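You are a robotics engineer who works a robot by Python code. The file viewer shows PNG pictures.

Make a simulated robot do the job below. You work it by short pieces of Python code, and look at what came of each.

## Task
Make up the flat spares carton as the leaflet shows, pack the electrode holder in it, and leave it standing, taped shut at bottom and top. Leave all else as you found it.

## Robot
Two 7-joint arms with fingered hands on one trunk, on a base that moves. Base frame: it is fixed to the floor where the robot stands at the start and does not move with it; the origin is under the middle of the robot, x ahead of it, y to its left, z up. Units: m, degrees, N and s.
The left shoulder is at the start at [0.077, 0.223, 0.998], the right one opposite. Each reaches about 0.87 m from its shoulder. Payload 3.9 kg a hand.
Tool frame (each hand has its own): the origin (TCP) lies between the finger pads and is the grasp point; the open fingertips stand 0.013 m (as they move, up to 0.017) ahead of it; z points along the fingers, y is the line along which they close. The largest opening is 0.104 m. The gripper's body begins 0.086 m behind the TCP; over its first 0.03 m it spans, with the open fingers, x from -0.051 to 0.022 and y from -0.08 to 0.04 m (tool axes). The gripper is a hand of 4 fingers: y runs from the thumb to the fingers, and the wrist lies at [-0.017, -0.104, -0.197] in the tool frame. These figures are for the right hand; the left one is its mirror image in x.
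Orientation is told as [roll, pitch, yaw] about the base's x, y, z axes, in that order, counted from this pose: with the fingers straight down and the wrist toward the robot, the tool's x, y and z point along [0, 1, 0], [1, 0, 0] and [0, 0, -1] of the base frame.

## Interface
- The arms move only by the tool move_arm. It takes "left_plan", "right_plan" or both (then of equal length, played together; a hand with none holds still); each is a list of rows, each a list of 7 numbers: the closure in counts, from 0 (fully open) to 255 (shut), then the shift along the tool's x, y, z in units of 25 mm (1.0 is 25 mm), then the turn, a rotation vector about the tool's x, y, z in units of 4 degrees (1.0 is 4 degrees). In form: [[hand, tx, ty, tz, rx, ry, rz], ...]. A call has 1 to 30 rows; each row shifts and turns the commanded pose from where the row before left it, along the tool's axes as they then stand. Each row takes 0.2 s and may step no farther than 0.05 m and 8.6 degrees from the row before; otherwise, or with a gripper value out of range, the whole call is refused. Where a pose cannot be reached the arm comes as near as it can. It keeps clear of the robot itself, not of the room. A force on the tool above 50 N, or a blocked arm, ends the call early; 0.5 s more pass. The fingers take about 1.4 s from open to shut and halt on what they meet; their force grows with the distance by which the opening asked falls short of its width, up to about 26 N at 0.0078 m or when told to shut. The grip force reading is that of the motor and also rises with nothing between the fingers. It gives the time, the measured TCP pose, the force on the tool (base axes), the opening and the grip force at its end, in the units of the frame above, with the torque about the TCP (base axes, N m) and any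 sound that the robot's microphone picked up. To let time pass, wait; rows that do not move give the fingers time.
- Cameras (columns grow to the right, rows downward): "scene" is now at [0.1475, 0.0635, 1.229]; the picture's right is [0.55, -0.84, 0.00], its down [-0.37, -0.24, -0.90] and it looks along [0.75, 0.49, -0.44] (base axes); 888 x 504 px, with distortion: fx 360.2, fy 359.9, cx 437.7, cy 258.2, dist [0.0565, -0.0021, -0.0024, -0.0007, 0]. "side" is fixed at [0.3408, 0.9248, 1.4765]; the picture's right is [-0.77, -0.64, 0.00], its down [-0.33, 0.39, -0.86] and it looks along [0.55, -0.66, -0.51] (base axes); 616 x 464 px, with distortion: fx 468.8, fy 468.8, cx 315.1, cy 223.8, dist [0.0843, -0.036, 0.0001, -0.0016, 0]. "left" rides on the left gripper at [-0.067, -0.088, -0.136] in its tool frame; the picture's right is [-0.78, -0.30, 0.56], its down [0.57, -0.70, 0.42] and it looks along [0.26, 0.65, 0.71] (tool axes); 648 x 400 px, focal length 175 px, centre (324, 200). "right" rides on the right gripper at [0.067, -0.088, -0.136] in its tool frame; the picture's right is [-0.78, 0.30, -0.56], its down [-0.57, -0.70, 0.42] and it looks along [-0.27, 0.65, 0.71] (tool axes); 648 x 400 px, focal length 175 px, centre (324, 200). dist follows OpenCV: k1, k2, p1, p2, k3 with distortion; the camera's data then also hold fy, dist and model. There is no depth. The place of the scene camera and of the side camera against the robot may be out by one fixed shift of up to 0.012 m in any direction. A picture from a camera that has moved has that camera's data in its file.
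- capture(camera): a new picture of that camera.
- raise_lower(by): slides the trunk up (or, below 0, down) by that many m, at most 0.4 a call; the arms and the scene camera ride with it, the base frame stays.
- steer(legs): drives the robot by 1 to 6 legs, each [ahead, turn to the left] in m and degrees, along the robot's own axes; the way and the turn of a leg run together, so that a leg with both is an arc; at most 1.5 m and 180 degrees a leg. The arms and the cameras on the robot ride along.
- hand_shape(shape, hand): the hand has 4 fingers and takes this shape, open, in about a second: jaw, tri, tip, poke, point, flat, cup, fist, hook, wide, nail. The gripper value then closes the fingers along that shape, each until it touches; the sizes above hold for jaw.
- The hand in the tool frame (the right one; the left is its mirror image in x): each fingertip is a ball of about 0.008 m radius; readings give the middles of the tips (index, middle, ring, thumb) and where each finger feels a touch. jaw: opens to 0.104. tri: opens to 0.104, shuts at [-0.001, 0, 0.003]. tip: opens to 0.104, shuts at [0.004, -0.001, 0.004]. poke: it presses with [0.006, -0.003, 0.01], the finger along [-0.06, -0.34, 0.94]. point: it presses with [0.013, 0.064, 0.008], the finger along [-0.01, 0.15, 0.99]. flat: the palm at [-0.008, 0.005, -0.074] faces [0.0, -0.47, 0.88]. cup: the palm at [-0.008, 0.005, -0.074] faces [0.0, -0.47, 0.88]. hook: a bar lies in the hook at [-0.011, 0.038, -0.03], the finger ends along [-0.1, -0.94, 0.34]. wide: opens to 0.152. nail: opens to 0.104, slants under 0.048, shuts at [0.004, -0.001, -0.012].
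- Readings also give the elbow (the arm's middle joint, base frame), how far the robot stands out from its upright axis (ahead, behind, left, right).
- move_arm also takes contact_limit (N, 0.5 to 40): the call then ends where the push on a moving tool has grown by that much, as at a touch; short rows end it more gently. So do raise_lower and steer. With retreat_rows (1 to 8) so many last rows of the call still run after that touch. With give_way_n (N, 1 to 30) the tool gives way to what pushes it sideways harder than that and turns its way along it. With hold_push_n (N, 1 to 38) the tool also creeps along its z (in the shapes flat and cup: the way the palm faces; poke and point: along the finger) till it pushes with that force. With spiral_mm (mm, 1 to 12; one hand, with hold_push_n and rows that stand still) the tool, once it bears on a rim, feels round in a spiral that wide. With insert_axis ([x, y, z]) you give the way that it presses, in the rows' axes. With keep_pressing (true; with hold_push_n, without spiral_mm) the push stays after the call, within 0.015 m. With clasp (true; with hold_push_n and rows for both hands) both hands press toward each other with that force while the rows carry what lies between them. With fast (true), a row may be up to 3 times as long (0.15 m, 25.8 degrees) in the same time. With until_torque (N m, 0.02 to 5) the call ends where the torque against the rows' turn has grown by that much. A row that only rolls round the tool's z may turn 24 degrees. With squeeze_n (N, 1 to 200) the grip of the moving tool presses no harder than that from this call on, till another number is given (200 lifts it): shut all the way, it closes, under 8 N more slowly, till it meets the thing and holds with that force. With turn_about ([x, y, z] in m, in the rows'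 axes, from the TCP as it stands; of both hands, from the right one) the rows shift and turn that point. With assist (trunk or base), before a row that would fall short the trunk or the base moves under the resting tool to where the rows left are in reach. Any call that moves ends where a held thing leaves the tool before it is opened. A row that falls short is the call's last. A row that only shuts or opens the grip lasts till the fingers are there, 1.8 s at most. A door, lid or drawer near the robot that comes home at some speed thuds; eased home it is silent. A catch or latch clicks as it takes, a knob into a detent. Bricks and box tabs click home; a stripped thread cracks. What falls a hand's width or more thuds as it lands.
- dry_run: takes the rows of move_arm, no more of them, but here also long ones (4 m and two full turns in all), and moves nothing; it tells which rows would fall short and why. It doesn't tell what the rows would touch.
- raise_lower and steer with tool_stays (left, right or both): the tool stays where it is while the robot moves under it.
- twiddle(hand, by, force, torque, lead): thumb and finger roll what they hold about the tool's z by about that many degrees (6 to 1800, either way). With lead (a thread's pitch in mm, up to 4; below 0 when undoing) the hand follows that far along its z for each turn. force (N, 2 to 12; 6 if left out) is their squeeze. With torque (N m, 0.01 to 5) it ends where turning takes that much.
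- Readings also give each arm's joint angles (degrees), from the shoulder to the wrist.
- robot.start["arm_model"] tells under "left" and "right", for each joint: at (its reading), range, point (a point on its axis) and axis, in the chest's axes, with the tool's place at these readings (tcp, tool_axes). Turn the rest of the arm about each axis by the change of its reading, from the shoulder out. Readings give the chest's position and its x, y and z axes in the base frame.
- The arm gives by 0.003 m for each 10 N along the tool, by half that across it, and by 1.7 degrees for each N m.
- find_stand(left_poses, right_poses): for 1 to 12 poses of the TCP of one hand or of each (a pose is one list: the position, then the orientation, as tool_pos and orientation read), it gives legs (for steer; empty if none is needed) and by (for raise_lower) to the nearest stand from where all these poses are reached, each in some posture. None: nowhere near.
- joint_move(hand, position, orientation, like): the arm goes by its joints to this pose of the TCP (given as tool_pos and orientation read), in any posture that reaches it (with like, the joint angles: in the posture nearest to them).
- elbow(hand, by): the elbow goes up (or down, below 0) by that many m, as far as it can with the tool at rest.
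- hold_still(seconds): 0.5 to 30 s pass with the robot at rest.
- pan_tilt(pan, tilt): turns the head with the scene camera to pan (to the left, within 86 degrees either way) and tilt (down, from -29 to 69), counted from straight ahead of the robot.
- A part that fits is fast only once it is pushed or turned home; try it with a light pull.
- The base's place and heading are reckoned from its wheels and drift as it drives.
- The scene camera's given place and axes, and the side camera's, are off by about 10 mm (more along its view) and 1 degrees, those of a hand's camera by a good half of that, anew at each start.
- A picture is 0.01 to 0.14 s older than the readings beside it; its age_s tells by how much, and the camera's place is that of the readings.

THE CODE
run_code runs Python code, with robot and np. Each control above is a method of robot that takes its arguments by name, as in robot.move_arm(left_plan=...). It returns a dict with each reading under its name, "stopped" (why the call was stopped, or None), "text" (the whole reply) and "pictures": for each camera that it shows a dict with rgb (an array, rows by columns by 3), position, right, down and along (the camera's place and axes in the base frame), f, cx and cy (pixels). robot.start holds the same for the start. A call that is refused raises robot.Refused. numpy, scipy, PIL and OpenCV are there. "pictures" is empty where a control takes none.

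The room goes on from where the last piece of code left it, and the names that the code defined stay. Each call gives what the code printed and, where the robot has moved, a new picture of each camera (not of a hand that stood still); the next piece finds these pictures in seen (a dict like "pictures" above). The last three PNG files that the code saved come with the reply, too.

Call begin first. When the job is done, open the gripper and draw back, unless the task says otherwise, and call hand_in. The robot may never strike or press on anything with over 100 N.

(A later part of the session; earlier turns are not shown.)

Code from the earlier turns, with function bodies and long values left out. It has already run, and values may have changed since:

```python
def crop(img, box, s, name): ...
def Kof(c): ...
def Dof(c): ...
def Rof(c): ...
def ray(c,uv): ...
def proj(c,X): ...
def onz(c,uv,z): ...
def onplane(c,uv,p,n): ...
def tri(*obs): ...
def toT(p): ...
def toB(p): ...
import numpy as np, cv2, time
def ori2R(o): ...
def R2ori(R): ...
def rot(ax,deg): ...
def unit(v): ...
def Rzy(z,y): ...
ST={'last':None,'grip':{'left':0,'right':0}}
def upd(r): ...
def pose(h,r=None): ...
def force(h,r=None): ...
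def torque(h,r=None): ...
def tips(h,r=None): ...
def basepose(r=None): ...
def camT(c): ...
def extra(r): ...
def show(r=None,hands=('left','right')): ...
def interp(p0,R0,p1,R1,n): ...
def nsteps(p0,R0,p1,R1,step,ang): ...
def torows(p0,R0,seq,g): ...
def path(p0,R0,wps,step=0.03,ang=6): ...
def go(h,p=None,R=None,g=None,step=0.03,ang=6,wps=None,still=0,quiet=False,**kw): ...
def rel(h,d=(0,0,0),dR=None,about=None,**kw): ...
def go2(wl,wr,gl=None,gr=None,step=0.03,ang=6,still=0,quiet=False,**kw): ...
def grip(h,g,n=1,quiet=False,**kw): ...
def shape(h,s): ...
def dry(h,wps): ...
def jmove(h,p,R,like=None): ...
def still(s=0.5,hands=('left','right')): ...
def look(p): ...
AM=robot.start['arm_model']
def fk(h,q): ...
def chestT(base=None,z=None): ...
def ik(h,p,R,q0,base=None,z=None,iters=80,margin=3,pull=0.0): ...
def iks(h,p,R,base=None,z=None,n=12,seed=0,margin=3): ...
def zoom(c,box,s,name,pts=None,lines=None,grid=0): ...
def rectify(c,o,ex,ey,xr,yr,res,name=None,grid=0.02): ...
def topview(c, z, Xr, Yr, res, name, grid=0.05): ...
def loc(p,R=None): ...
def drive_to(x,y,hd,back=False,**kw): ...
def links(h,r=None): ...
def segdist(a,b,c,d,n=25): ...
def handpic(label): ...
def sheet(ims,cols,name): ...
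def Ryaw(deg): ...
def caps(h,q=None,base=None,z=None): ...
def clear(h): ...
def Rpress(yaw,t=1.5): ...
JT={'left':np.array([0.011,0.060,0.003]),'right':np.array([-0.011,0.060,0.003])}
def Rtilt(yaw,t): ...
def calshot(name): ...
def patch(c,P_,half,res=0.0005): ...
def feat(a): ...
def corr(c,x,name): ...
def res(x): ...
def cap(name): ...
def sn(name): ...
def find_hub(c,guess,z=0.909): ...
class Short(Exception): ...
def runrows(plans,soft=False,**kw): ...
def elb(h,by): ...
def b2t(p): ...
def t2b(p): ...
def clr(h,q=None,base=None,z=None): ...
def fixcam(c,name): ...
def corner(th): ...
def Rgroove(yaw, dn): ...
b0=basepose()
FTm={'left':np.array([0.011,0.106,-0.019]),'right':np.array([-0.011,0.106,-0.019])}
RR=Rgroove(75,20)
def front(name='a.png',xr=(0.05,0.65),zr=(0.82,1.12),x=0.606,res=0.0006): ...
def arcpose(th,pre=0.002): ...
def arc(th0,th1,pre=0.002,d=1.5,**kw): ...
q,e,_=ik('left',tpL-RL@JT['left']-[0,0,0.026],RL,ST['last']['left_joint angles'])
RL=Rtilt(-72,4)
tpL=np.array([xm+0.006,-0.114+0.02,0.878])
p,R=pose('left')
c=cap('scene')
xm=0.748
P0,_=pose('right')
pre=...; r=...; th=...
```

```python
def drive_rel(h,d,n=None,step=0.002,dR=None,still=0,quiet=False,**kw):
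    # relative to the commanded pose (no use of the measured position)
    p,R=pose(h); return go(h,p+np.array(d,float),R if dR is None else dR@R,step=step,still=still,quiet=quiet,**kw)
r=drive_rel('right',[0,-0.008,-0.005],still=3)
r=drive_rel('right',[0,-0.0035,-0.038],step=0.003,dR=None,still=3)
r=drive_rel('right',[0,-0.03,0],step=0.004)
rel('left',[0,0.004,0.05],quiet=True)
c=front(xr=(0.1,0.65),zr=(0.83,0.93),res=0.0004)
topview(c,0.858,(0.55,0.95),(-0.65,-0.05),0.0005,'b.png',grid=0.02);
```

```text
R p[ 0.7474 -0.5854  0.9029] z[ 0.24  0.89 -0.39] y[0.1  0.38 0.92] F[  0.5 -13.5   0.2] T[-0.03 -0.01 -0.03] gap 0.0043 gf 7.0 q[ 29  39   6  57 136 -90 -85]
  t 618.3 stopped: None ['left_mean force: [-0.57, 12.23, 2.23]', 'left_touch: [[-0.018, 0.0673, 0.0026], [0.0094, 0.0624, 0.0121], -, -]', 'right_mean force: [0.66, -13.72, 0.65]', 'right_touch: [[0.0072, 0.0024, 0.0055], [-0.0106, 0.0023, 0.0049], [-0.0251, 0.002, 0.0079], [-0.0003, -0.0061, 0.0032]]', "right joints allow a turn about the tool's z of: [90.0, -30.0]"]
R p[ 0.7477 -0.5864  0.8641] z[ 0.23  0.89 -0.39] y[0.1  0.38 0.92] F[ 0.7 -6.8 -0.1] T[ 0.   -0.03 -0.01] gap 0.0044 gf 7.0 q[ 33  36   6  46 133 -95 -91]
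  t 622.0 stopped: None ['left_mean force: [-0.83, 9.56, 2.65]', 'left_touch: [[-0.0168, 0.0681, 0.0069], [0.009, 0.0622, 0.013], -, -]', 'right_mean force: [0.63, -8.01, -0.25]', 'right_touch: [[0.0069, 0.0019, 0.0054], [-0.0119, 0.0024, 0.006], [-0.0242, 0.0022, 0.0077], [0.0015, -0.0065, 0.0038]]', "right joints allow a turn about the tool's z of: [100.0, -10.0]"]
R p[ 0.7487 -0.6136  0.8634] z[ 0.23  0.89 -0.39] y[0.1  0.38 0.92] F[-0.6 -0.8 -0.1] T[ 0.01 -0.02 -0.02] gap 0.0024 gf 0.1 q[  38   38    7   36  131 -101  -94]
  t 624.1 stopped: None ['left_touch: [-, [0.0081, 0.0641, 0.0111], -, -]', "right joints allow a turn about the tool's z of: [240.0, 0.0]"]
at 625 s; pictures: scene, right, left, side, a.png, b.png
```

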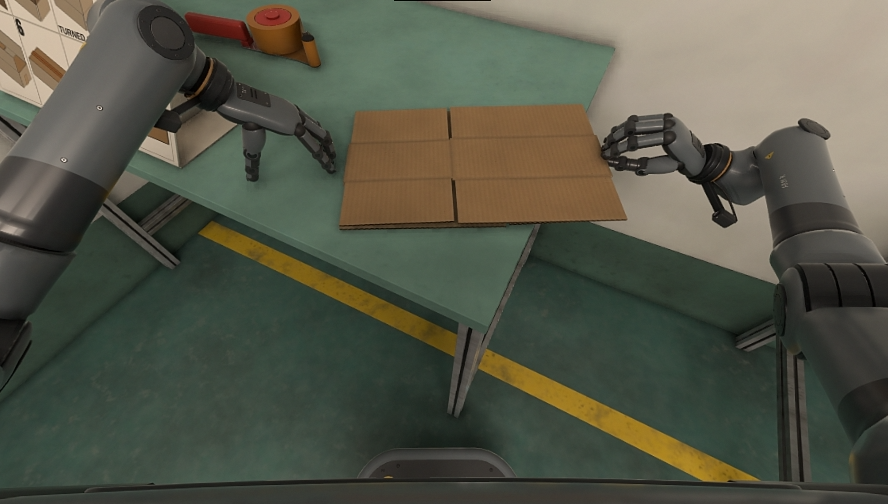

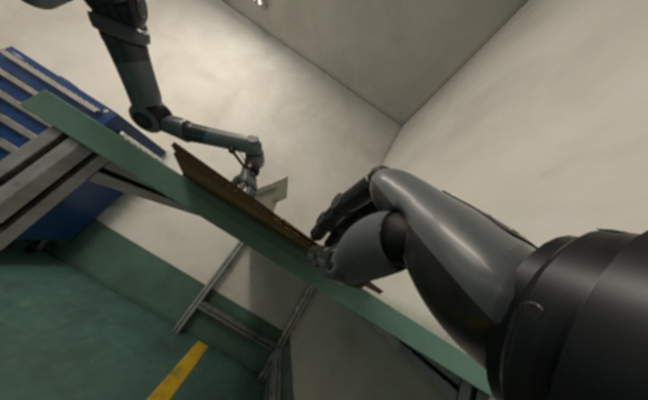

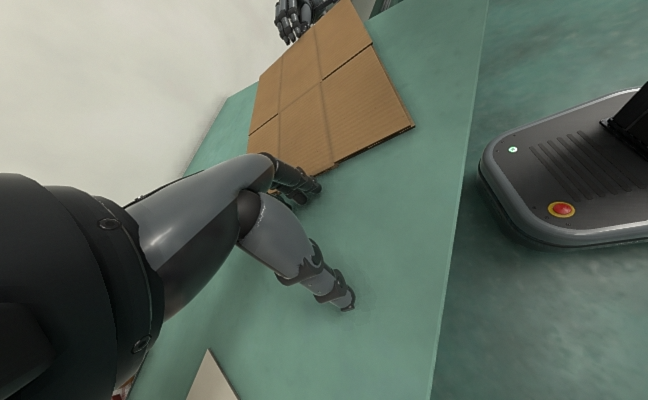

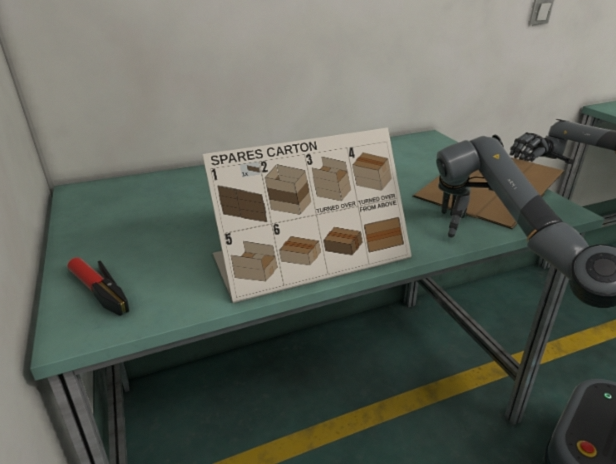

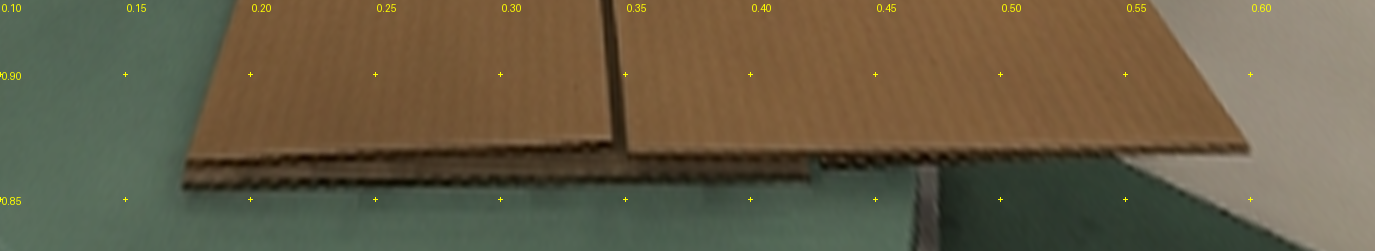

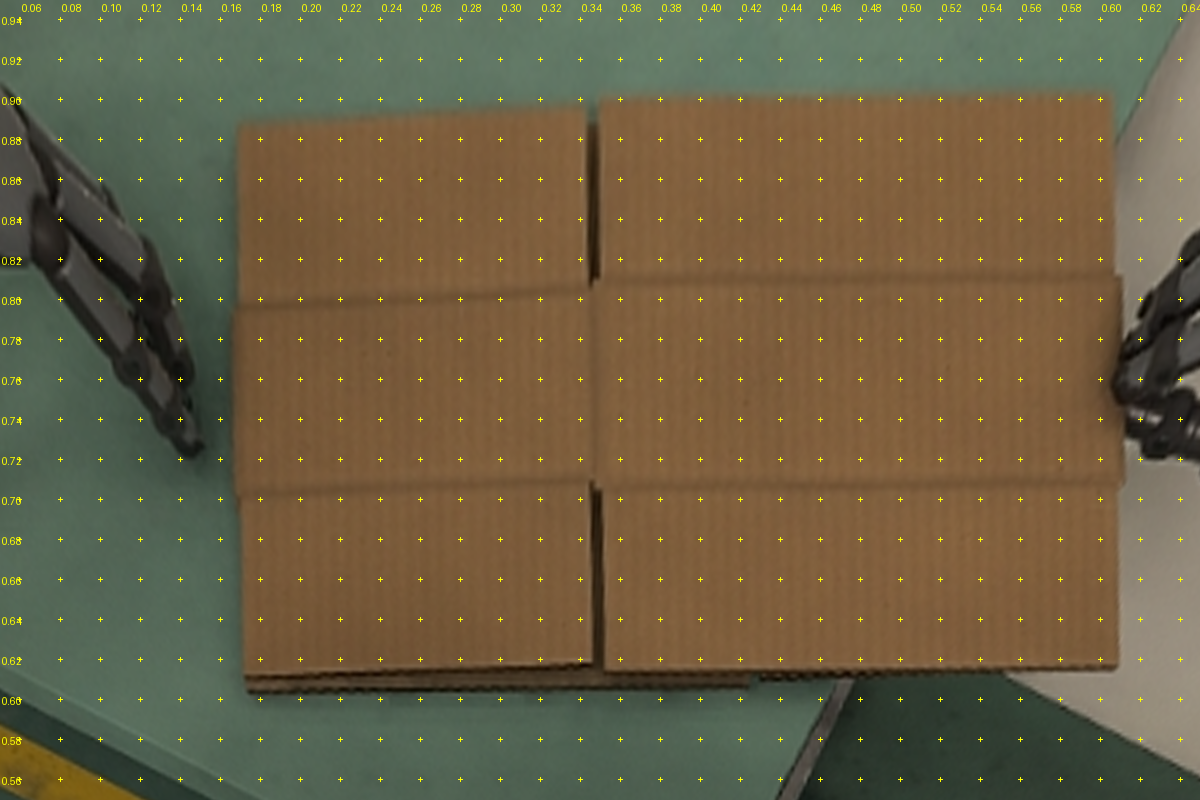

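```python
print(ST['last']['text'])
r=still(0.5)
```

```text
time_s: 624.7
left_tool_pos: [0.7225, -0.0818, 0.8656]
left_orientation: [0.2, 3.2, -71.9]
left_wrist_force: [-0.6, -0.3, 0.0]
left_torque: [-0.05, -0.02, -0.02]
left_finger_gap: 0.1011
left_gripper_force: 0.0
left_shape: jaw
left_fingertips: [[-0.0117, 0.0593, 0.0031], [0.0106, 0.0585, 0.004], [0.0354, 0.0605, 0.0007], [-0.0004, -0.0593, 0.0017]]
left_touch: [-, [0.0087, 0.0618, 0.0121], -, -]
left_joint angles: [30.7, 48.5, -15.1, 100.3, 79.9, -86.5, -38.5]
left_elbow: [0.3803, 0.1046, 0.9725]
right_tool_pos: [0.7489, -0.6133, 0.863]
right_orientation: [0.6, -66.9, 74.8]
right_wrist_force: [0.0, 0.5, 0.2]
right_torque: [0.02, 0.0, 0.01]
right_finger_gap: 0.0042
right_gripper_force: 0.1
right_shape: jaw
right_fingertips: [[0.0085, 0.0096, 0.0041], [-0.0108, 0.0088, 0.0039], [-0.0306, 0.0085, 0.0006], [0.0006, -0.0106, 0.002]]
right_touch: [[0.0086, 0.0032, 0.0064], -, -, -]
right_joint angles: [38.0, 37.6, 7.2, 35.6, 130.6, -101.2, -93.7]
right_elbow: [0.409, -0.6949, 0.9682]
left joints allow a turn about the tool's z of: [150.0, -120.0]
trunk travel left (down, up): [-0.571, 0.369]
robot x, y, heading: [0.1422, -0.3139, -0.9]
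stands out: [0.652, 0.238, 0.499, 0.578]
chest position: [0.1419, -0.3127, 1.1177]
chest axes: [[0.9999, -0.0128, -0.0003], [0.0128, 0.9999, -0.0001], [0.0003, 0.0001, 1.0]]
head pan, tilt: [-0.7, 56.0]
stopped in row 1 (right hand): the held thing left the tool; the commanded pose is now the measured one
L p[ 0.7224 -0.0817  0.8657] z[-0.01  0.05 -1.  ] y[ 0.31 -0.95 -0.06] F[-0.9  0.7 -0.7] T[-0.06 -0.02  0.02] gap 0.1012 gf 0.0 q[ 31  48 -15 100  80 -86 -38]
R p[ 0.7488 -0.6132  0.8631] z[ 0.23  0.89 -0.39] y[0.1  0.38 0.92] F[-0.2  0.   0.3] T[ 0.01 -0.03  0.02] gap 0.0039 gf 0.0 q[  38   38    7   36  131 -101  -94]
  t 625.2 stopped: None ['left_mean force: [0.23, 0.06, 0.67]', 'left_touch: [-, [0.0081, 0.0632, 0.0119], -, -]', 'right_mean force: [0.03, -0.24, 0.43]', 'right_touch: [[0.0079, 0.0018, 0.0068], -, -, -]']
at 625 s; pictures: scene, side
```

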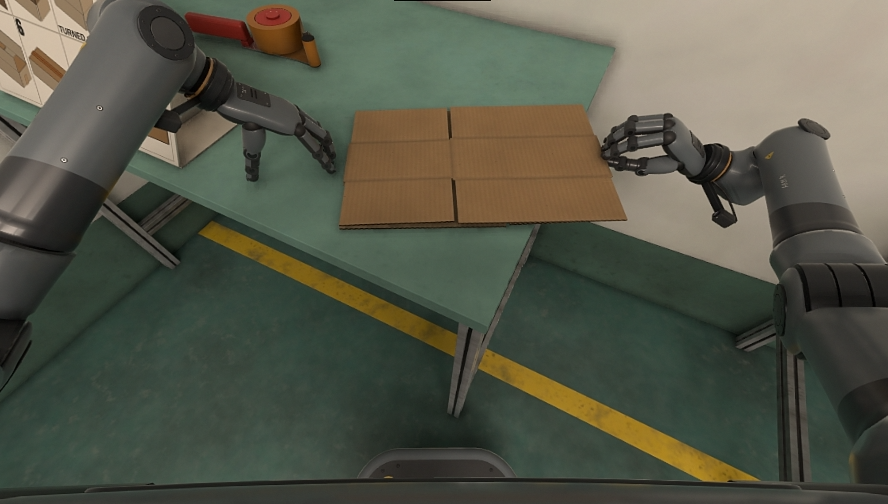

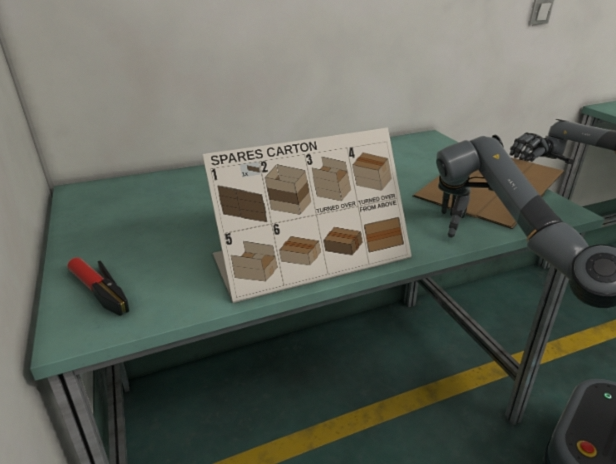

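```python
_rr=runrows
def runrows(plans,soft=False,**kw):
    r=_rr(plans,soft=soft,**kw)
    if r['stopped'] and 'as much as was asked' not in r['stopped']: print('!! STOPPED',r['stopped'])
    return r
rel('right',[0,-0.03,0],g=200,quiet=True)
rel('left',[0,0.0,0.06],quiet=True)
go('right',[0.74,-0.62,1.0],Rgroove(50,60),quiet=True)
def marg(h,q):
    rg=np.array(AM[h]['range']); return float(np.minimum(q-rg[:,0],rg[:,1]-q).min())
def survey(h,poses,base=None,z=None,n=10,top=2,f=None):
    sols=iks(h,*poses[0],base=base,z=z,n=n); out=[]
    for m,q0,_ in sols:
        if f and not f(q0): continue
        q=q0; ms=[m]; cl=[clr(h,q,base,z)]
        for p,R in poses[1:]:
            q,e,_=ik(h,p,R,q,base,z); ms.append(marg(h,q) if e<2e-3 else -1); cl.append(clr(h,q,base,z))
        out.append((round(min(ms)),q0.round().astype(int).tolist(),q.round().astype(int).tolist(),min(c[1] for c in cl),min(c[4] for c in cl)))
    out.sort(key=lambda x:-x[0]); return out[:top]
b0=basepose()
for dx in (0,-0.06):
  for zc in (1.2,1.3):
    for yaw in (0,-20,-35):
        R_=Rtilt(yaw,-20); d=rot('z',yaw)@[1,0,0]
        ps=[(np.array([0.59,-0.26,0.863])+d*k-R_@FTm['left'],R_) for k in (0,0.07,0.14)]
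        print(dx,zc,yaw,survey('left',ps,b0+[dx,0,0],zc))
```

```text
L p[ 0.7226 -0.0822  0.8662] z[-0.01  0.05 -1.  ] y[ 0.31 -0.95 -0.05] F[-0.4 -0.5  1.5] T[-0.1  -0.06 -0.02] gap 0.1016 gf 0.1 q[ 31  48 -15 100  80 -86 -38]
R p[ 0.7464 -0.6365  0.8642] z[ 0.23  0.89 -0.39] y[0.1  0.38 0.92] F[0.2 0.4 0. ] T[0.03 0.01 0.03] gap 0.024 gf 0.1 q[  48   32   45   22   90 -114  -95]
  t 626.2 stopped: None ['left_touch: [-, [0.009, 0.0634, 0.0134], -, -]', 'right hand out of reach, approached as far as the arm can: row 1 (row 1: joint 6 at its end (1 is at the shoulder); short by 0.008 m and 0.0 degrees)', "right joints allow a turn about the tool's z of: [240.0, 0.0]"]
Traceback (most recent call last):
  File "code73", line 7, in <module>
    rel('right',[0,-0.03,0],g=200,quiet=True)
    ~~~^^^^^^^^^^^^^^^^^^^^^^^^^^^^^^^^^^^^^^
  File "code73", line 4, in runrows
    r=_rr(plans,soft=soft,**kw)
  File "code51", line 9, in runrows
    show(r); raise Short('fell short')
             ^^^^^^^^^^^^^^^^^^^^^^^^^
Short: fell short
at 626 s; pictures: scene, right, side
```

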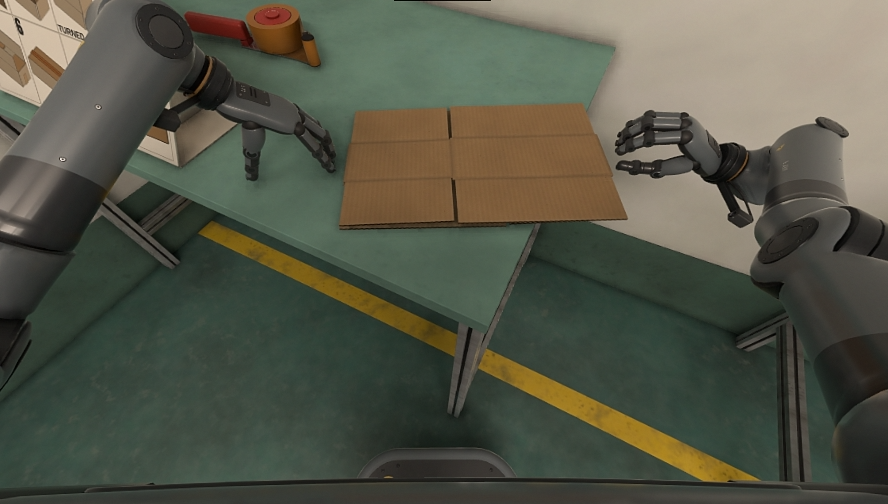

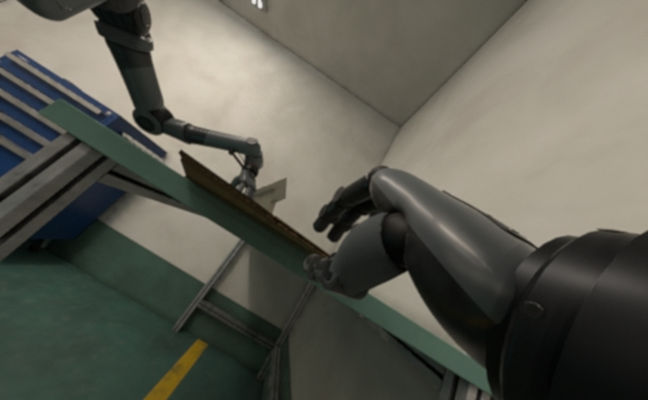

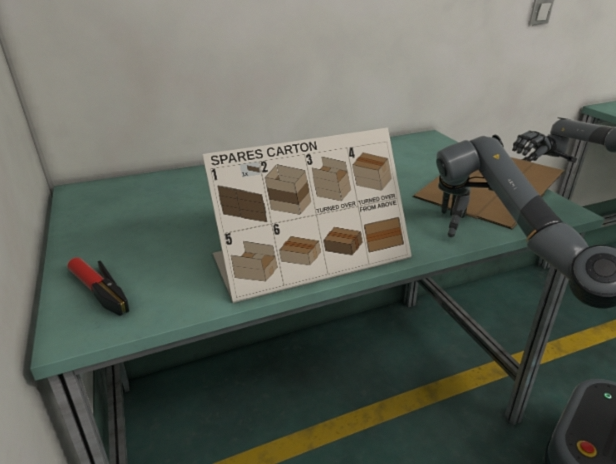

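```python
go('right',wps=[([0.73,-0.64,0.89],Rgroove(60,28)),([0.74,-0.62,1.0],Rgroove(50,60))])
rel('left',[0,0.0,0.06],quiet=True)
def marg(h,q):
    rg=np.array(AM[h]['range']); return float(np.minimum(q-rg[:,0],rg[:,1]-q).min())
def survey(h,poses,base=None,z=None,n=10,top=2,f=None):
    sols=iks(h,*poses[0],base=base,z=z,n=n); out=[]
    for m,q0,_ in sols:
        if f and not f(q0): continue
        q=q0; ms=[m]; cl=[clr(h,q,base,z)]
        for p,R in poses[1:]:
            q,e,_=ik(h,p,R,q,base,z); ms.append(marg(h,q) if e<2e-3 else -1); cl.append(clr(h,q,base,z))
        out.append((round(min(ms)),q0.round().astype(int).tolist(),q.round().astype(int).tolist(),min(c[1] for c in cl),min(c[4] for c in cl)))
    out.sort(key=lambda x:-x[0]); return out[:top]
b0=basepose()
for dx in (0,-0.06):
  for zc in (1.2,1.3):
    for yaw in (0,-20,-35):
        R_=Rtilt(yaw,-20); d=rot('z',yaw)@[1,0,0]
        ps=[(np.array([0.59,-0.26,0.863])+d*k-R_@FTm['left'],R_) for k in (0,0.07,0.14)]
        print(dx,zc,yaw,survey('left',ps,b0+[dx,0,0],zc))
```

```text
R p[ 0.7408 -0.6194  1.    ] z[ 0.32  0.38 -0.87] y[0.56 0.66 0.5 ] F[ 0.3 -0.8 -0.9] T[-0.02 -0.02  0.01] gap 0.0239 gf 0.1 q[ 27  28  24 105  75 -91 -35]
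  t 628.7 stopped: None ['left_touch: [-, [0.0074, 0.0634, 0.0124], -, -]', "right joints allow a turn about the tool's z of: [140.0, -150.0]"]
0 1.2 0 [(22, [-34, 16, -52, 122, -62, -51, 62], [-12, 5, -40, 108, -43, -53, 50], 0.326, 0.01), (18, [-43, 6, -48, 121, -65, -41, 55], [-18, -5, -36, 108, -46, -47, 39], 0.326, 0.01)]
0 1.2 -20 [(13, [-26, 41, -49, 131, -40, -40, 58], [1, 30, -50, 115, -21, -48, 51], 0.341, 0.01), (12, [66, 58, -134, 132, -36, -75, 128], [74, 51, -123, 116, -19, -60, 127], 0.266, 0.01)]
0 1.2 -35 [(14, [-6, 69, -58, 130, -39, -28, 80], [22, 52, -69, 116, -16, -36, 69], 0.319, 0.01), (7, [74, 69, -140, 128, -53, -53, 134], [79, 53, -128, 113, -33, -44, 133], 0.26, 0.01)]
0 1.3 0 [(29, [-31, 15, -47, 103, -72, -41, 82], [-11, 6, -39, 90, -54, -40, 67], 0.326, 0.01), (4, [-47, -7, -33, 101, -88, -18, 73], [-23, -19, -22, 88, -61, -23, 44], 0.326, 0.01)]
0 1.3 -20 [(34, [-32, 25, -40, 110, -51, -20, 58], [-5, 20, -45, 95, -34, -30, 54], 0.341, 0.01), (28, [-38, 15, -36, 111, -38, -17, 34], [-12, 9, -37, 96, -28, -28, 35], 0.341, 0.01)]
0 1.3 -35 [(36, [-14, 52, -51, 108, -57, -14, 87], [15, 42, -67, 95, -34, -24, 79], 0.329, 0.01), (26, [-31, 29, -35, 118, 5, -19, 1], [-10, 14, -37, 101, 3, -28, 2], 0.329, 0.01)]
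-0.06 1.2 0 [(24, [-26, 8, -46, 117, -53, -50, 53], [-3, 1, -34, 100, -38, -51, 45], 0.326, 0.01), (22, [-27, 7, -46, 117, -54, -50, 52], [-4, -1, -33, 100, -38, -51, 44], 0.326, 0.01)]
-0.06 1.2 -20 [(18, [-14, 41, -48, 126, -29, -43, 55], [10, 30, -49, 106, -14, -46, 52], 0.341, 0.01), (17, [-29, 15, -36, 127, -18, -39, 17], [-3, 5, -32, 106, -13, -45, 18], 0.341, 0.01)]
-0.06 1.2 -35 [(19, [2, 65, -57, 125, -24, -27, 71], [28, 48, -67, 107, -7, -32, 64], 0.329, 0.01), (14, [-19, 38, -34, 130, 7, -34, 13], [5, 23, -39, 109, 8, -41, 15], 0.329, 0.01)]
-0.06 1.3 0 [(43, [-6, 28, -60, 100, -53, -57, 89], [11, 20, -54, 83, -39, -49, 83], 0.326, 0.01), (41, [15, 38, -82, 103, -41, -70, 105], [27, 32, -75, 86, -28, -58, 101], 0.326, 0.01)]
-0.06 1.3 -20 [(38, [-22, 23, -40, 106, -37, -24, 48], [3, 16, -42, 87, -26, -29, 47], 0.341, 0.01), (28, [-28, 13, -34, 108, -26, -22, 26], [-3, 5, -32, 87, -20, -28, 27], 0.341, 0.01)]
-0.06 1.3 -35 [(39, [-7, 47, -50, 105, -34, -14, 66], [18, 36, -62, 87, -21, -20, 66], 0.329, 0.01), (31, [-21, 26, -33, 113, 14, -24, -4], [0, 11, -33, 92, 11, -29, -2], 0.329, 0.01)]
at 630 s; pictures: scene, right, left, side
```

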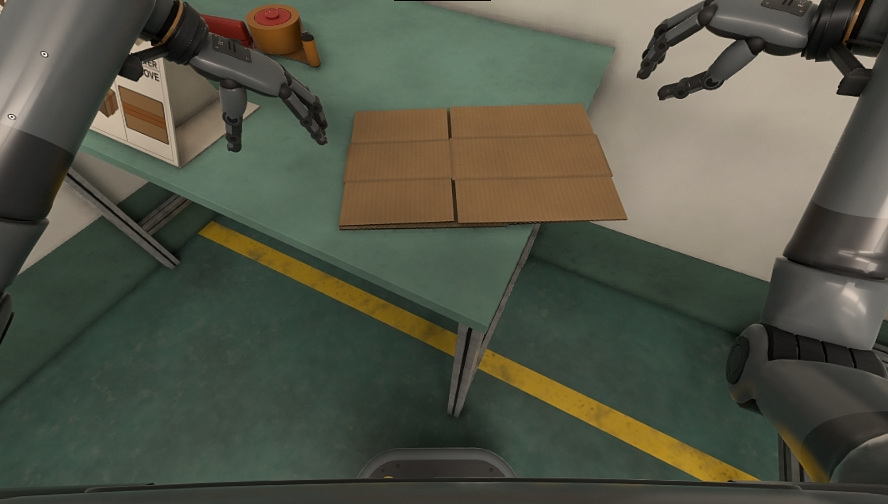

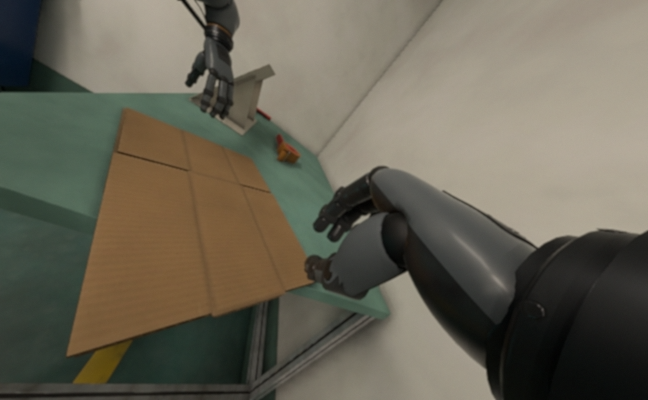

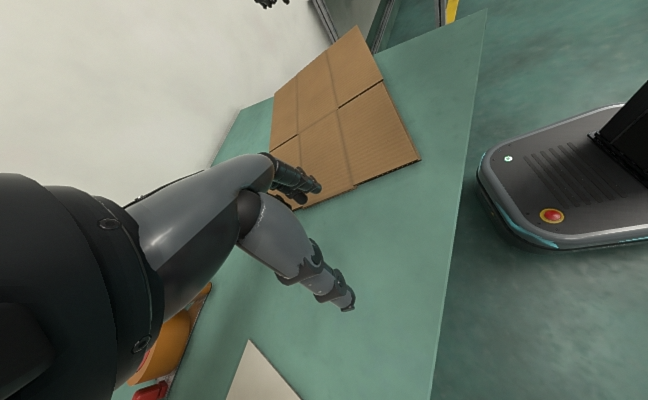

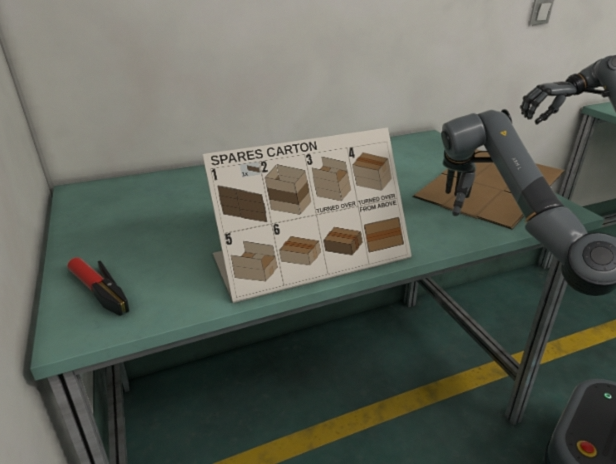

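```python
r=upd(robot.raise_lower(by=0.15))
go('left',[0.62,-0.15,1.08],Ryaw(-30),quiet=True)
r=upd(robot.steer(legs=[[0,15]],tool_stays='both')); print(basepose(),r['stopped']); show()
shape('left','flat'); shape('right','jaw')
look([0.7,-0.33,0.86])
c=cap('scene'); topview(c,0.856,(0.5,0.95),(-0.65,-0.05),0.0005,'a.png',grid=0.02);
RI=Rtilt(-20,-20); tI=np.array([0.585,-0.29,0.88])
RB=Rtilt(25,22); tB=np.array([0.905,-0.33,0.885])
print(dry('left',[(tI+[0,0,0.06]-RI@FTm['left'],RI),(tI-[0,0,0.02]-RI@FTm['left'],RI),(tI+[0.14,0,-0.017]-RI@FTm['left'],RI)]))
print(dry('right',[(tB+[0,0,0.04]-RB@JT['right'],RB),(tB-[0,0,0.025]-RB@JT['right'],RB)]))
```

```text
[ 0.1415 -0.3106 13.9   ] None
L p[ 0.6204 -0.1493  1.0839] z[-0.  0. -1.] y[ 0.87 -0.5  -0.  ] F[0.6 0.6 0.3] T[0.01 0.   0.03] gap 0.1016 gf 0.1 q[ 37  40 -33 129  50 -86  24]
R p[ 0.7406 -0.6199  1.1482] z[ 0.33  0.38 -0.87] y[0.56 0.66 0.5 ] F[-0.1  0.2  0.6] T[ 0.   -0.01 -0.02] gap 0.0239 gf 0.0 q[ 12  32  46 113  79 -96 -34]
every row is in reach
left fingertips at the last pose, as now bent (base frame): [[0.703, -0.312, 0.859], [0.724, -0.291, 0.863], [0.725, -0.262, 0.865], [0.654, -0.322, 0.872]]
every row is in reach
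right fingertips at the last pose, as now bent (base frame): [[0.893, -0.31, 0.861], [0.903, -0.331, 0.86], [0.915, -0.352, 0.862], [0.799, -0.367, 0.907]]
at 641 s; pictures: scene, right, left, side, a.png
```

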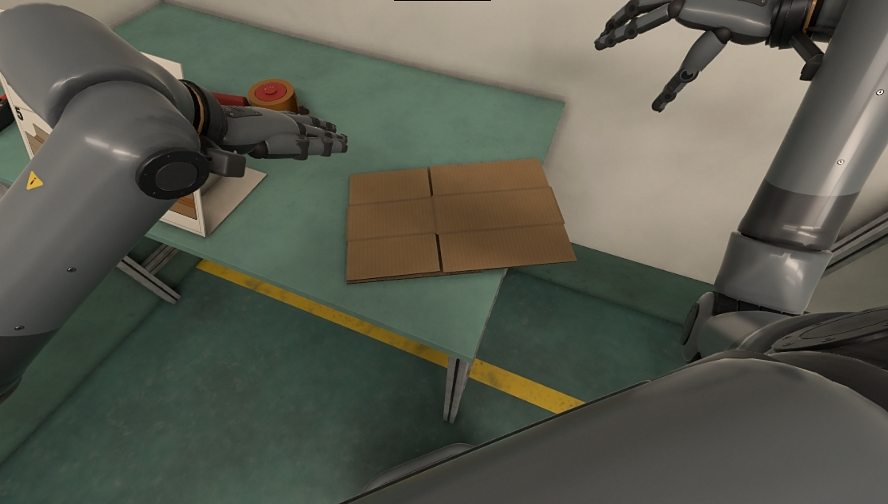

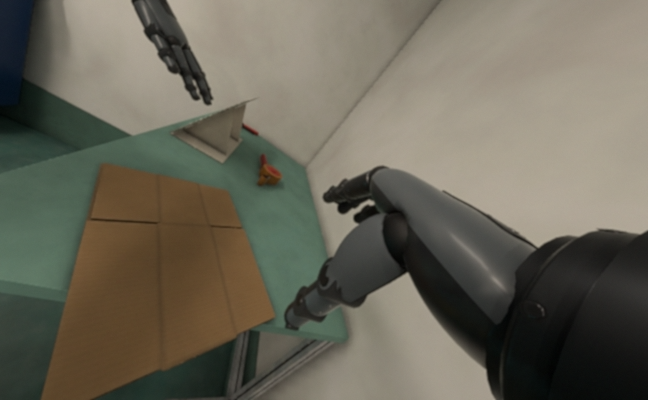

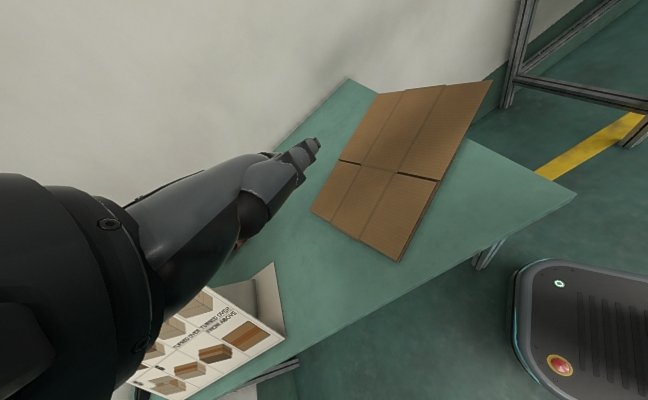

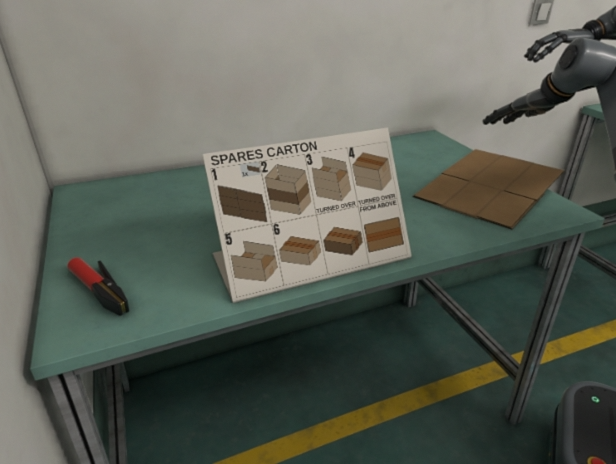

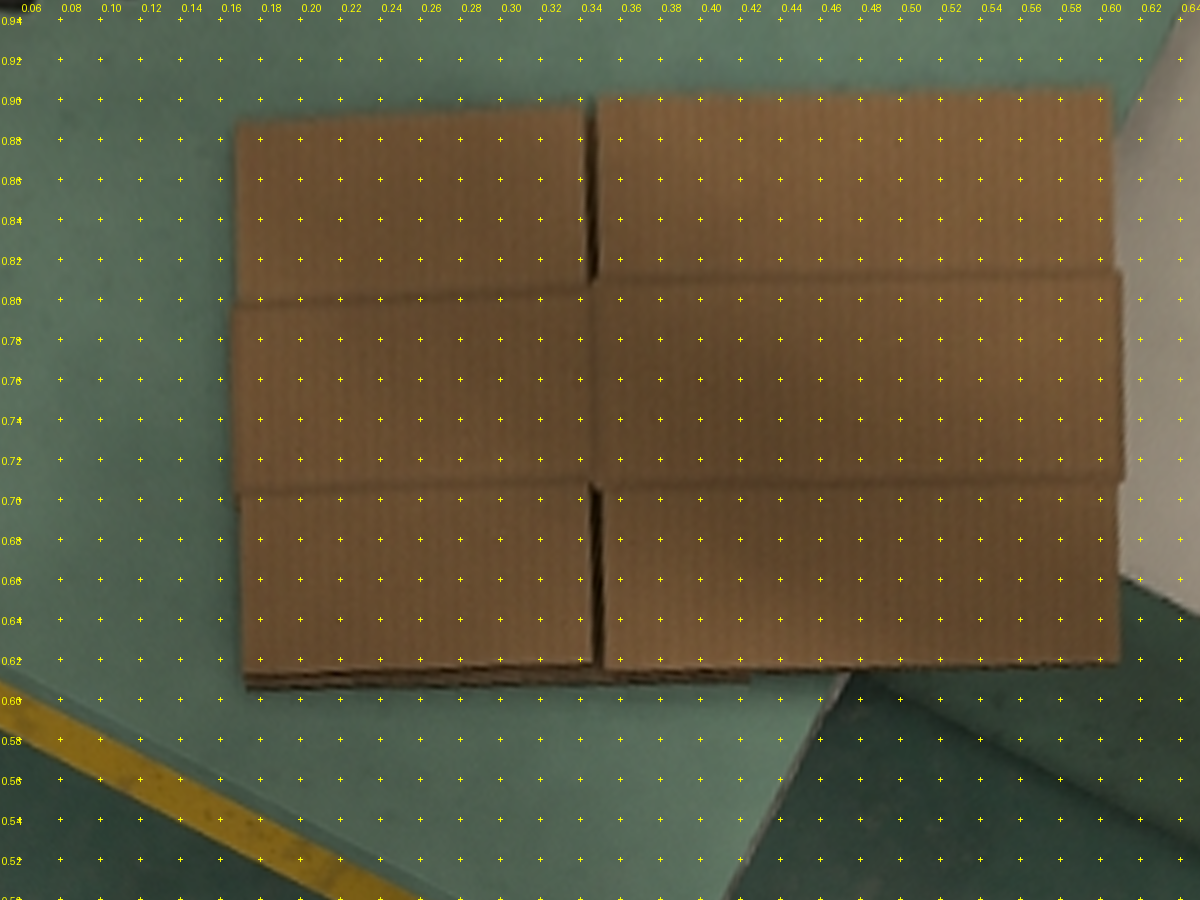

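```python
RB=Rtilt(12,22); tB=np.array([0.912,-0.31,0.885])
go('right',wps=[(tB+[-0.03,-0.05,0.12]-RB@JT['right'],RB),(tB-RB@JT['right'],RB)],quiet=True)
r=rel('right',[0,0,-0.035],step=0.002,contact_limit=3); print(tips('right'))
ft=np.array(r['left_fingertips']); print(ft)
for t in (-20,-16):
  for roll in (0,3,6):
    R_=rot(rot('z',-15)@[1,0,0],-roll)@Rtilt(-15,t); print(t,roll,((ft-ft[1])@R_.T).round(4).tolist())
```

```text
R p[ 0.8561 -0.3114  0.8857] z[-0.36 -0.08 -0.93] y[ 0.91  0.19 -0.37] F[-0.2  0.8  1.1] T[-0.01 -0.12 -0.02] gap 0.1036 gf 0.1 q[ 50  15 -25  52  27 -78  25]
  t 647.9 stopped: stopped in row 16 (right hand): the force on the tool changed by as much as was asked; the commanded pose now lies on the row's line, as far along as the tool got ['right_touch: [-, [-0.0101, 0.0615, 0.0124], -, -]', "right joints allow a turn about the tool's z of: [40.0, -40.0]", "stopped in row 16 (right hand): the force on the tool changed by as much as was asked; the commanded pose now lies on the row's line, as far along as the tool got"]
[[ 0.9055 -0.2894  0.8613]
 [ 0.9108 -0.311   0.8594]
 [ 0.9175 -0.3345  0.8622]
 [ 0.8006 -0.3227  0.9072]]
[[-0.0151  0.0916 -0.0204]
 [ 0.0104  0.1052 -0.0189]
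 [ 0.0394  0.0968 -0.0239]
 [-0.0422  0.0558 -0.0467]]
-20 0 [[-0.0194, -0.0212, -0.0032], [0.0, 0.0, 0.0], [-0.0018, 0.0305, 0.0018], [-0.0676, -0.0363, 0.0092]]
-20 3 [[-0.0195, -0.0213, -0.0019], [0.0, 0.0, 0.0], [-0.0018, 0.0306, 0.0003], [-0.0675, -0.0358, 0.012]]
-20 6 [[-0.0195, -0.0214, -0.0006], [0.0, 0.0, 0.0], [-0.0018, 0.0305, -0.0012], [-0.0673, -0.0351, 0.0147]]
-16 0 [[-0.0196, -0.0211, -0.0023], [0.0, 0.0, 0.0], [-0.0016, 0.0305, 0.0025], [-0.0669, -0.0365, 0.0131]]
-16 3 [[-0.0196, -0.0212, -0.001], [0.0, 0.0, 0.0], [-0.0016, 0.0305, 0.001], [-0.0667, -0.0358, 0.0158]]
-16 6 [[-0.0197, -0.0212, 0.0004], [0.0, 0.0, 0.0], [-0.0016, 0.0306, -0.0006], [-0.0665, -0.0349, 0.0185]]
at 648 s; pictures: scene, right, side
```

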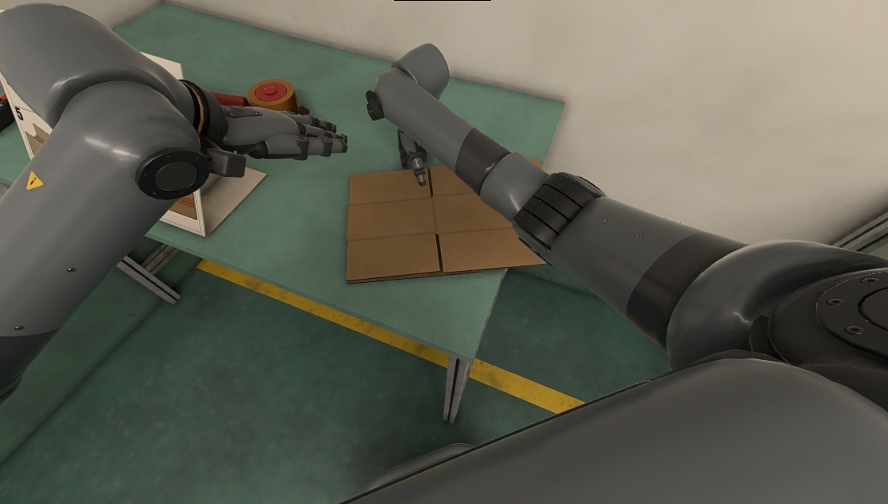

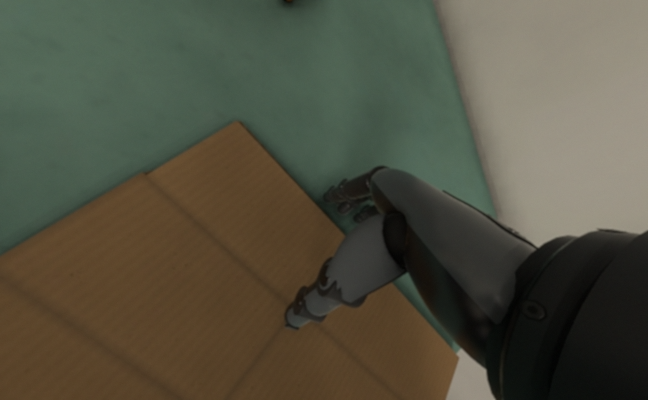

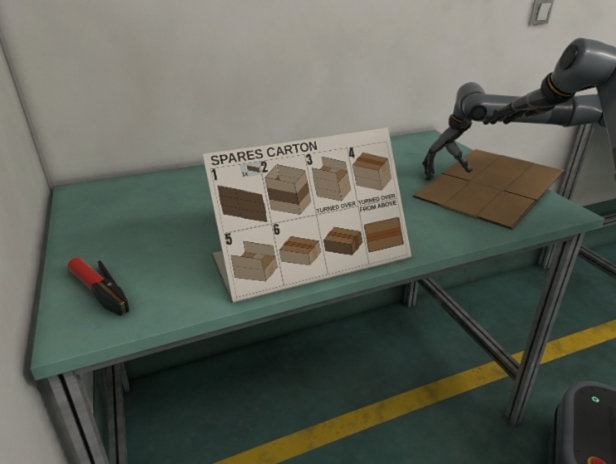

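```python
rel('right',[-0.005,0,0],step=0.002,quiet=True)
RI=rot(rot('z',-10)@[1,0,0],-4)@Rtilt(-10,-18); tI=np.array([0.585,-0.283,0.878]); FM=ft[1]
print(dry('left',[(tI+[0,0,0.06]-RI@FM,RI),(tI-[0,0,0.02]-RI@FM,RI),(tI+[0.14,0,-0.017]-RI@FM,RI)]))
go('left',wps=[(tI+[0,0.03,0.08]-RI@FM,RI),(tI-RI@FM,RI)],quiet=True); clear('left')
r=rel('left',[0,0,-0.03],step=0.002,contact_limit=2); print(tips('left')); clear('left')
c=cap('left'); rectify(c,[0.61,0,0],[0,-1,0],[0,0,1],(0.15,0.45),(0.83,0.92),0.00025,'a.png',grid=0.01);
```

```text
every row is in reach
left fingertips at the last pose, as now bent (base frame): [[0.708, -0.308, 0.86], [0.725, -0.284, 0.861], [0.721, -0.255, 0.861], [0.661, -0.325, 0.876]]
  leaflet/wall/table ('palm', 0.397, 0.712, 'palm', 0.027) elbow [0.0993 0.0212 1.0004]
L p[ 0.4899 -0.2813  0.8064] z[ 0.3  -0.12 -0.95] y[ 0.94 -0.14  0.31] F[-0.2  0.6  0.5] T[ 0.01 -0.08 -0.02] gap 0.0 gf 0.2 q[ -9  27 -67 108 -46 -44  70]
  t 655.5 stopped: stopped in row 13 (left hand): the force on the tool changed by as much as was asked; the commanded pose now lies on the row's line, as far along as the tool got ['right_touch: [-, [-0.0098, 0.0625, 0.0129], -, -]', "left joints allow a turn about the tool's z of: [170.0, -60.0]", "stopped in row 13 (left hand): the force on the tool changed by as much as was asked; the commanded pose now lies on the row's line, as far along as the tool got"]
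[[ 0.5695 -0.3073  0.8584]
 [ 0.5853 -0.2839  0.8578]
 [ 0.5805 -0.2532  0.8563]
 [ 0.5212 -0.3248  0.8712]]
  leaflet/wall/table ('palm', 0.397, 0.713, 'palm', 0.007) elbow [0.0961 0.017  0.9995]
at 655 s; pictures: scene, right, left, side, a.png
```

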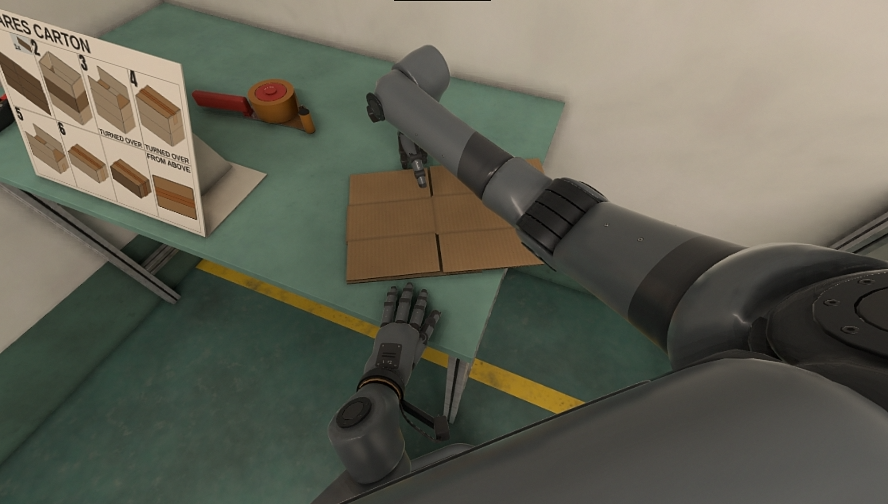

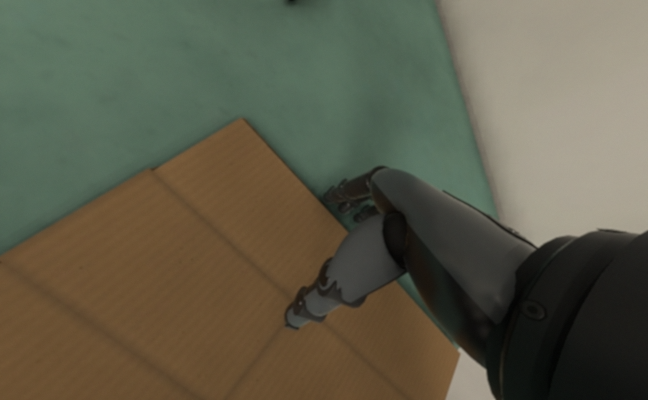

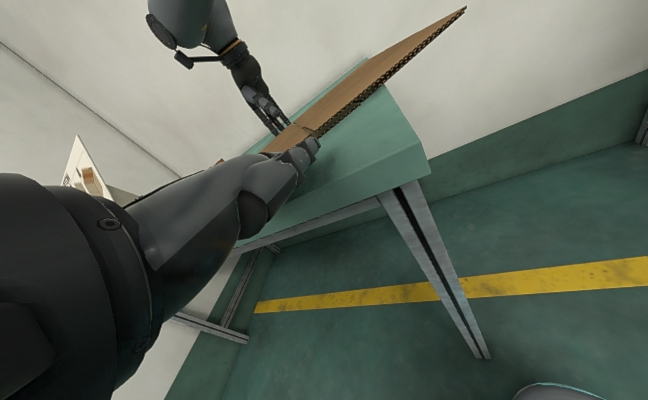

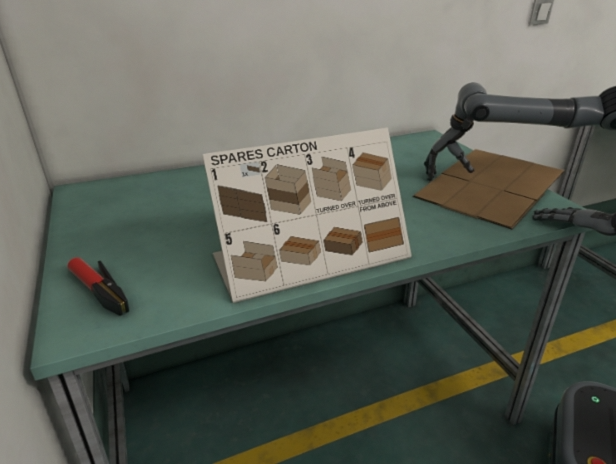

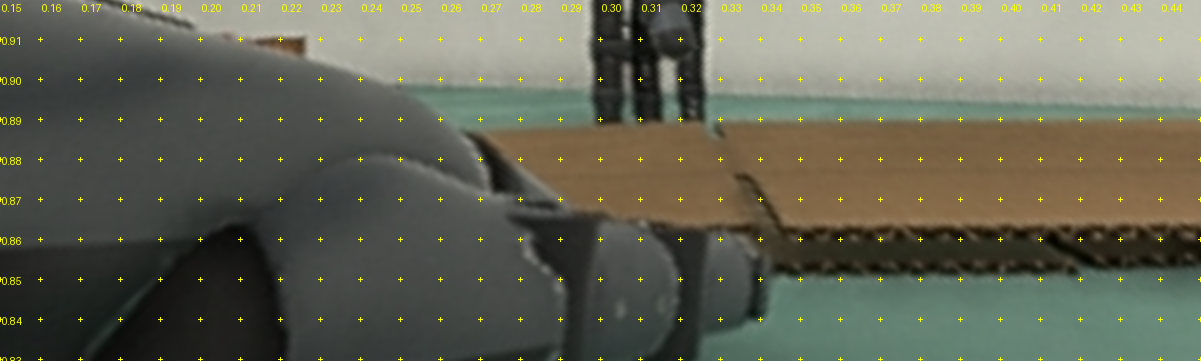

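```python
p,R=pose('left')
r=go('left',wps=[(p+[0.012,0,0.001],R),(p+[0.02,0,0.0015],R),(p+[0.028,0,0.004],R),(p+[0.045,0,0.004],R)],step=0.002,contact_limit=6); print(tips('left')); show(r,'right')
c=cap('left'); zoom(c,(200,60,460,220),5,'a.png')
c=cap('scene'); zoom(c,(320,200,520,360),6,'b.png')
```

```text
L p[ 0.5232 -0.2828  0.8107] z[ 0.31 -0.12 -0.94] y[ 0.94 -0.14  0.32] F[-6.4 -0.4  0. ] T[-0.01 -0.27  0.02] gap 0.0 gf 0.2 q[ -5  24 -65 106 -42 -44  67]
  t 660.2 stopped: stopped in row 21 (left hand): the force on the tool changed by as much as was asked; the commanded pose now lies on the row's line, as far along as the tool got ['left_touch: [-, [0.0157, 0.1148, -0.0167], -, -]', 'right_touch: [[0.0141, 0.0557, 0.0043], -, -, -]', "left joints allow a turn about the tool's z of: [170.0, -50.0]", "stopped in row 21 (left hand): the force on the tool changed by as much as was asked; the commanded pose now lies on the row's line, as far along as the tool got"]
[[ 0.6041 -0.3097  0.867 ]
 [ 0.6178 -0.2848  0.8608]
 [ 0.6133 -0.2547  0.8616]
 [ 0.5539 -0.3263  0.8758]]
R p[ 0.8549 -0.3101  0.8855] z[-0.36 -0.08 -0.93] y[ 0.91  0.19 -0.37] F[ 5.  -0.4 -0.3] T[-0.02 -0.14 -0.1 ] gap 0.104 gf 0.0 q[ 49  15 -25  54  27 -79  26]
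  t 660.2 stopped: stopped in row 21 (left hand): the force on the tool changed by as much as was asked; the commanded pose now lies on the row's line, as far along as the tool got ['left_touch: [-, [0.0157, 0.1148, -0.0167], -, -]', 'right_touch: [[0.0141, 0.0557, 0.0043], -, -, -]', "left joints allow a turn about the tool's z of: [170.0, -50.0]", "stopped in row 21 (left hand): the force on the tool changed by as much as was asked; the commanded pose now lies on the row's line, as far along as the tool got"]
at 660 s; pictures: scene, right, left, side, a.png, b.png
```

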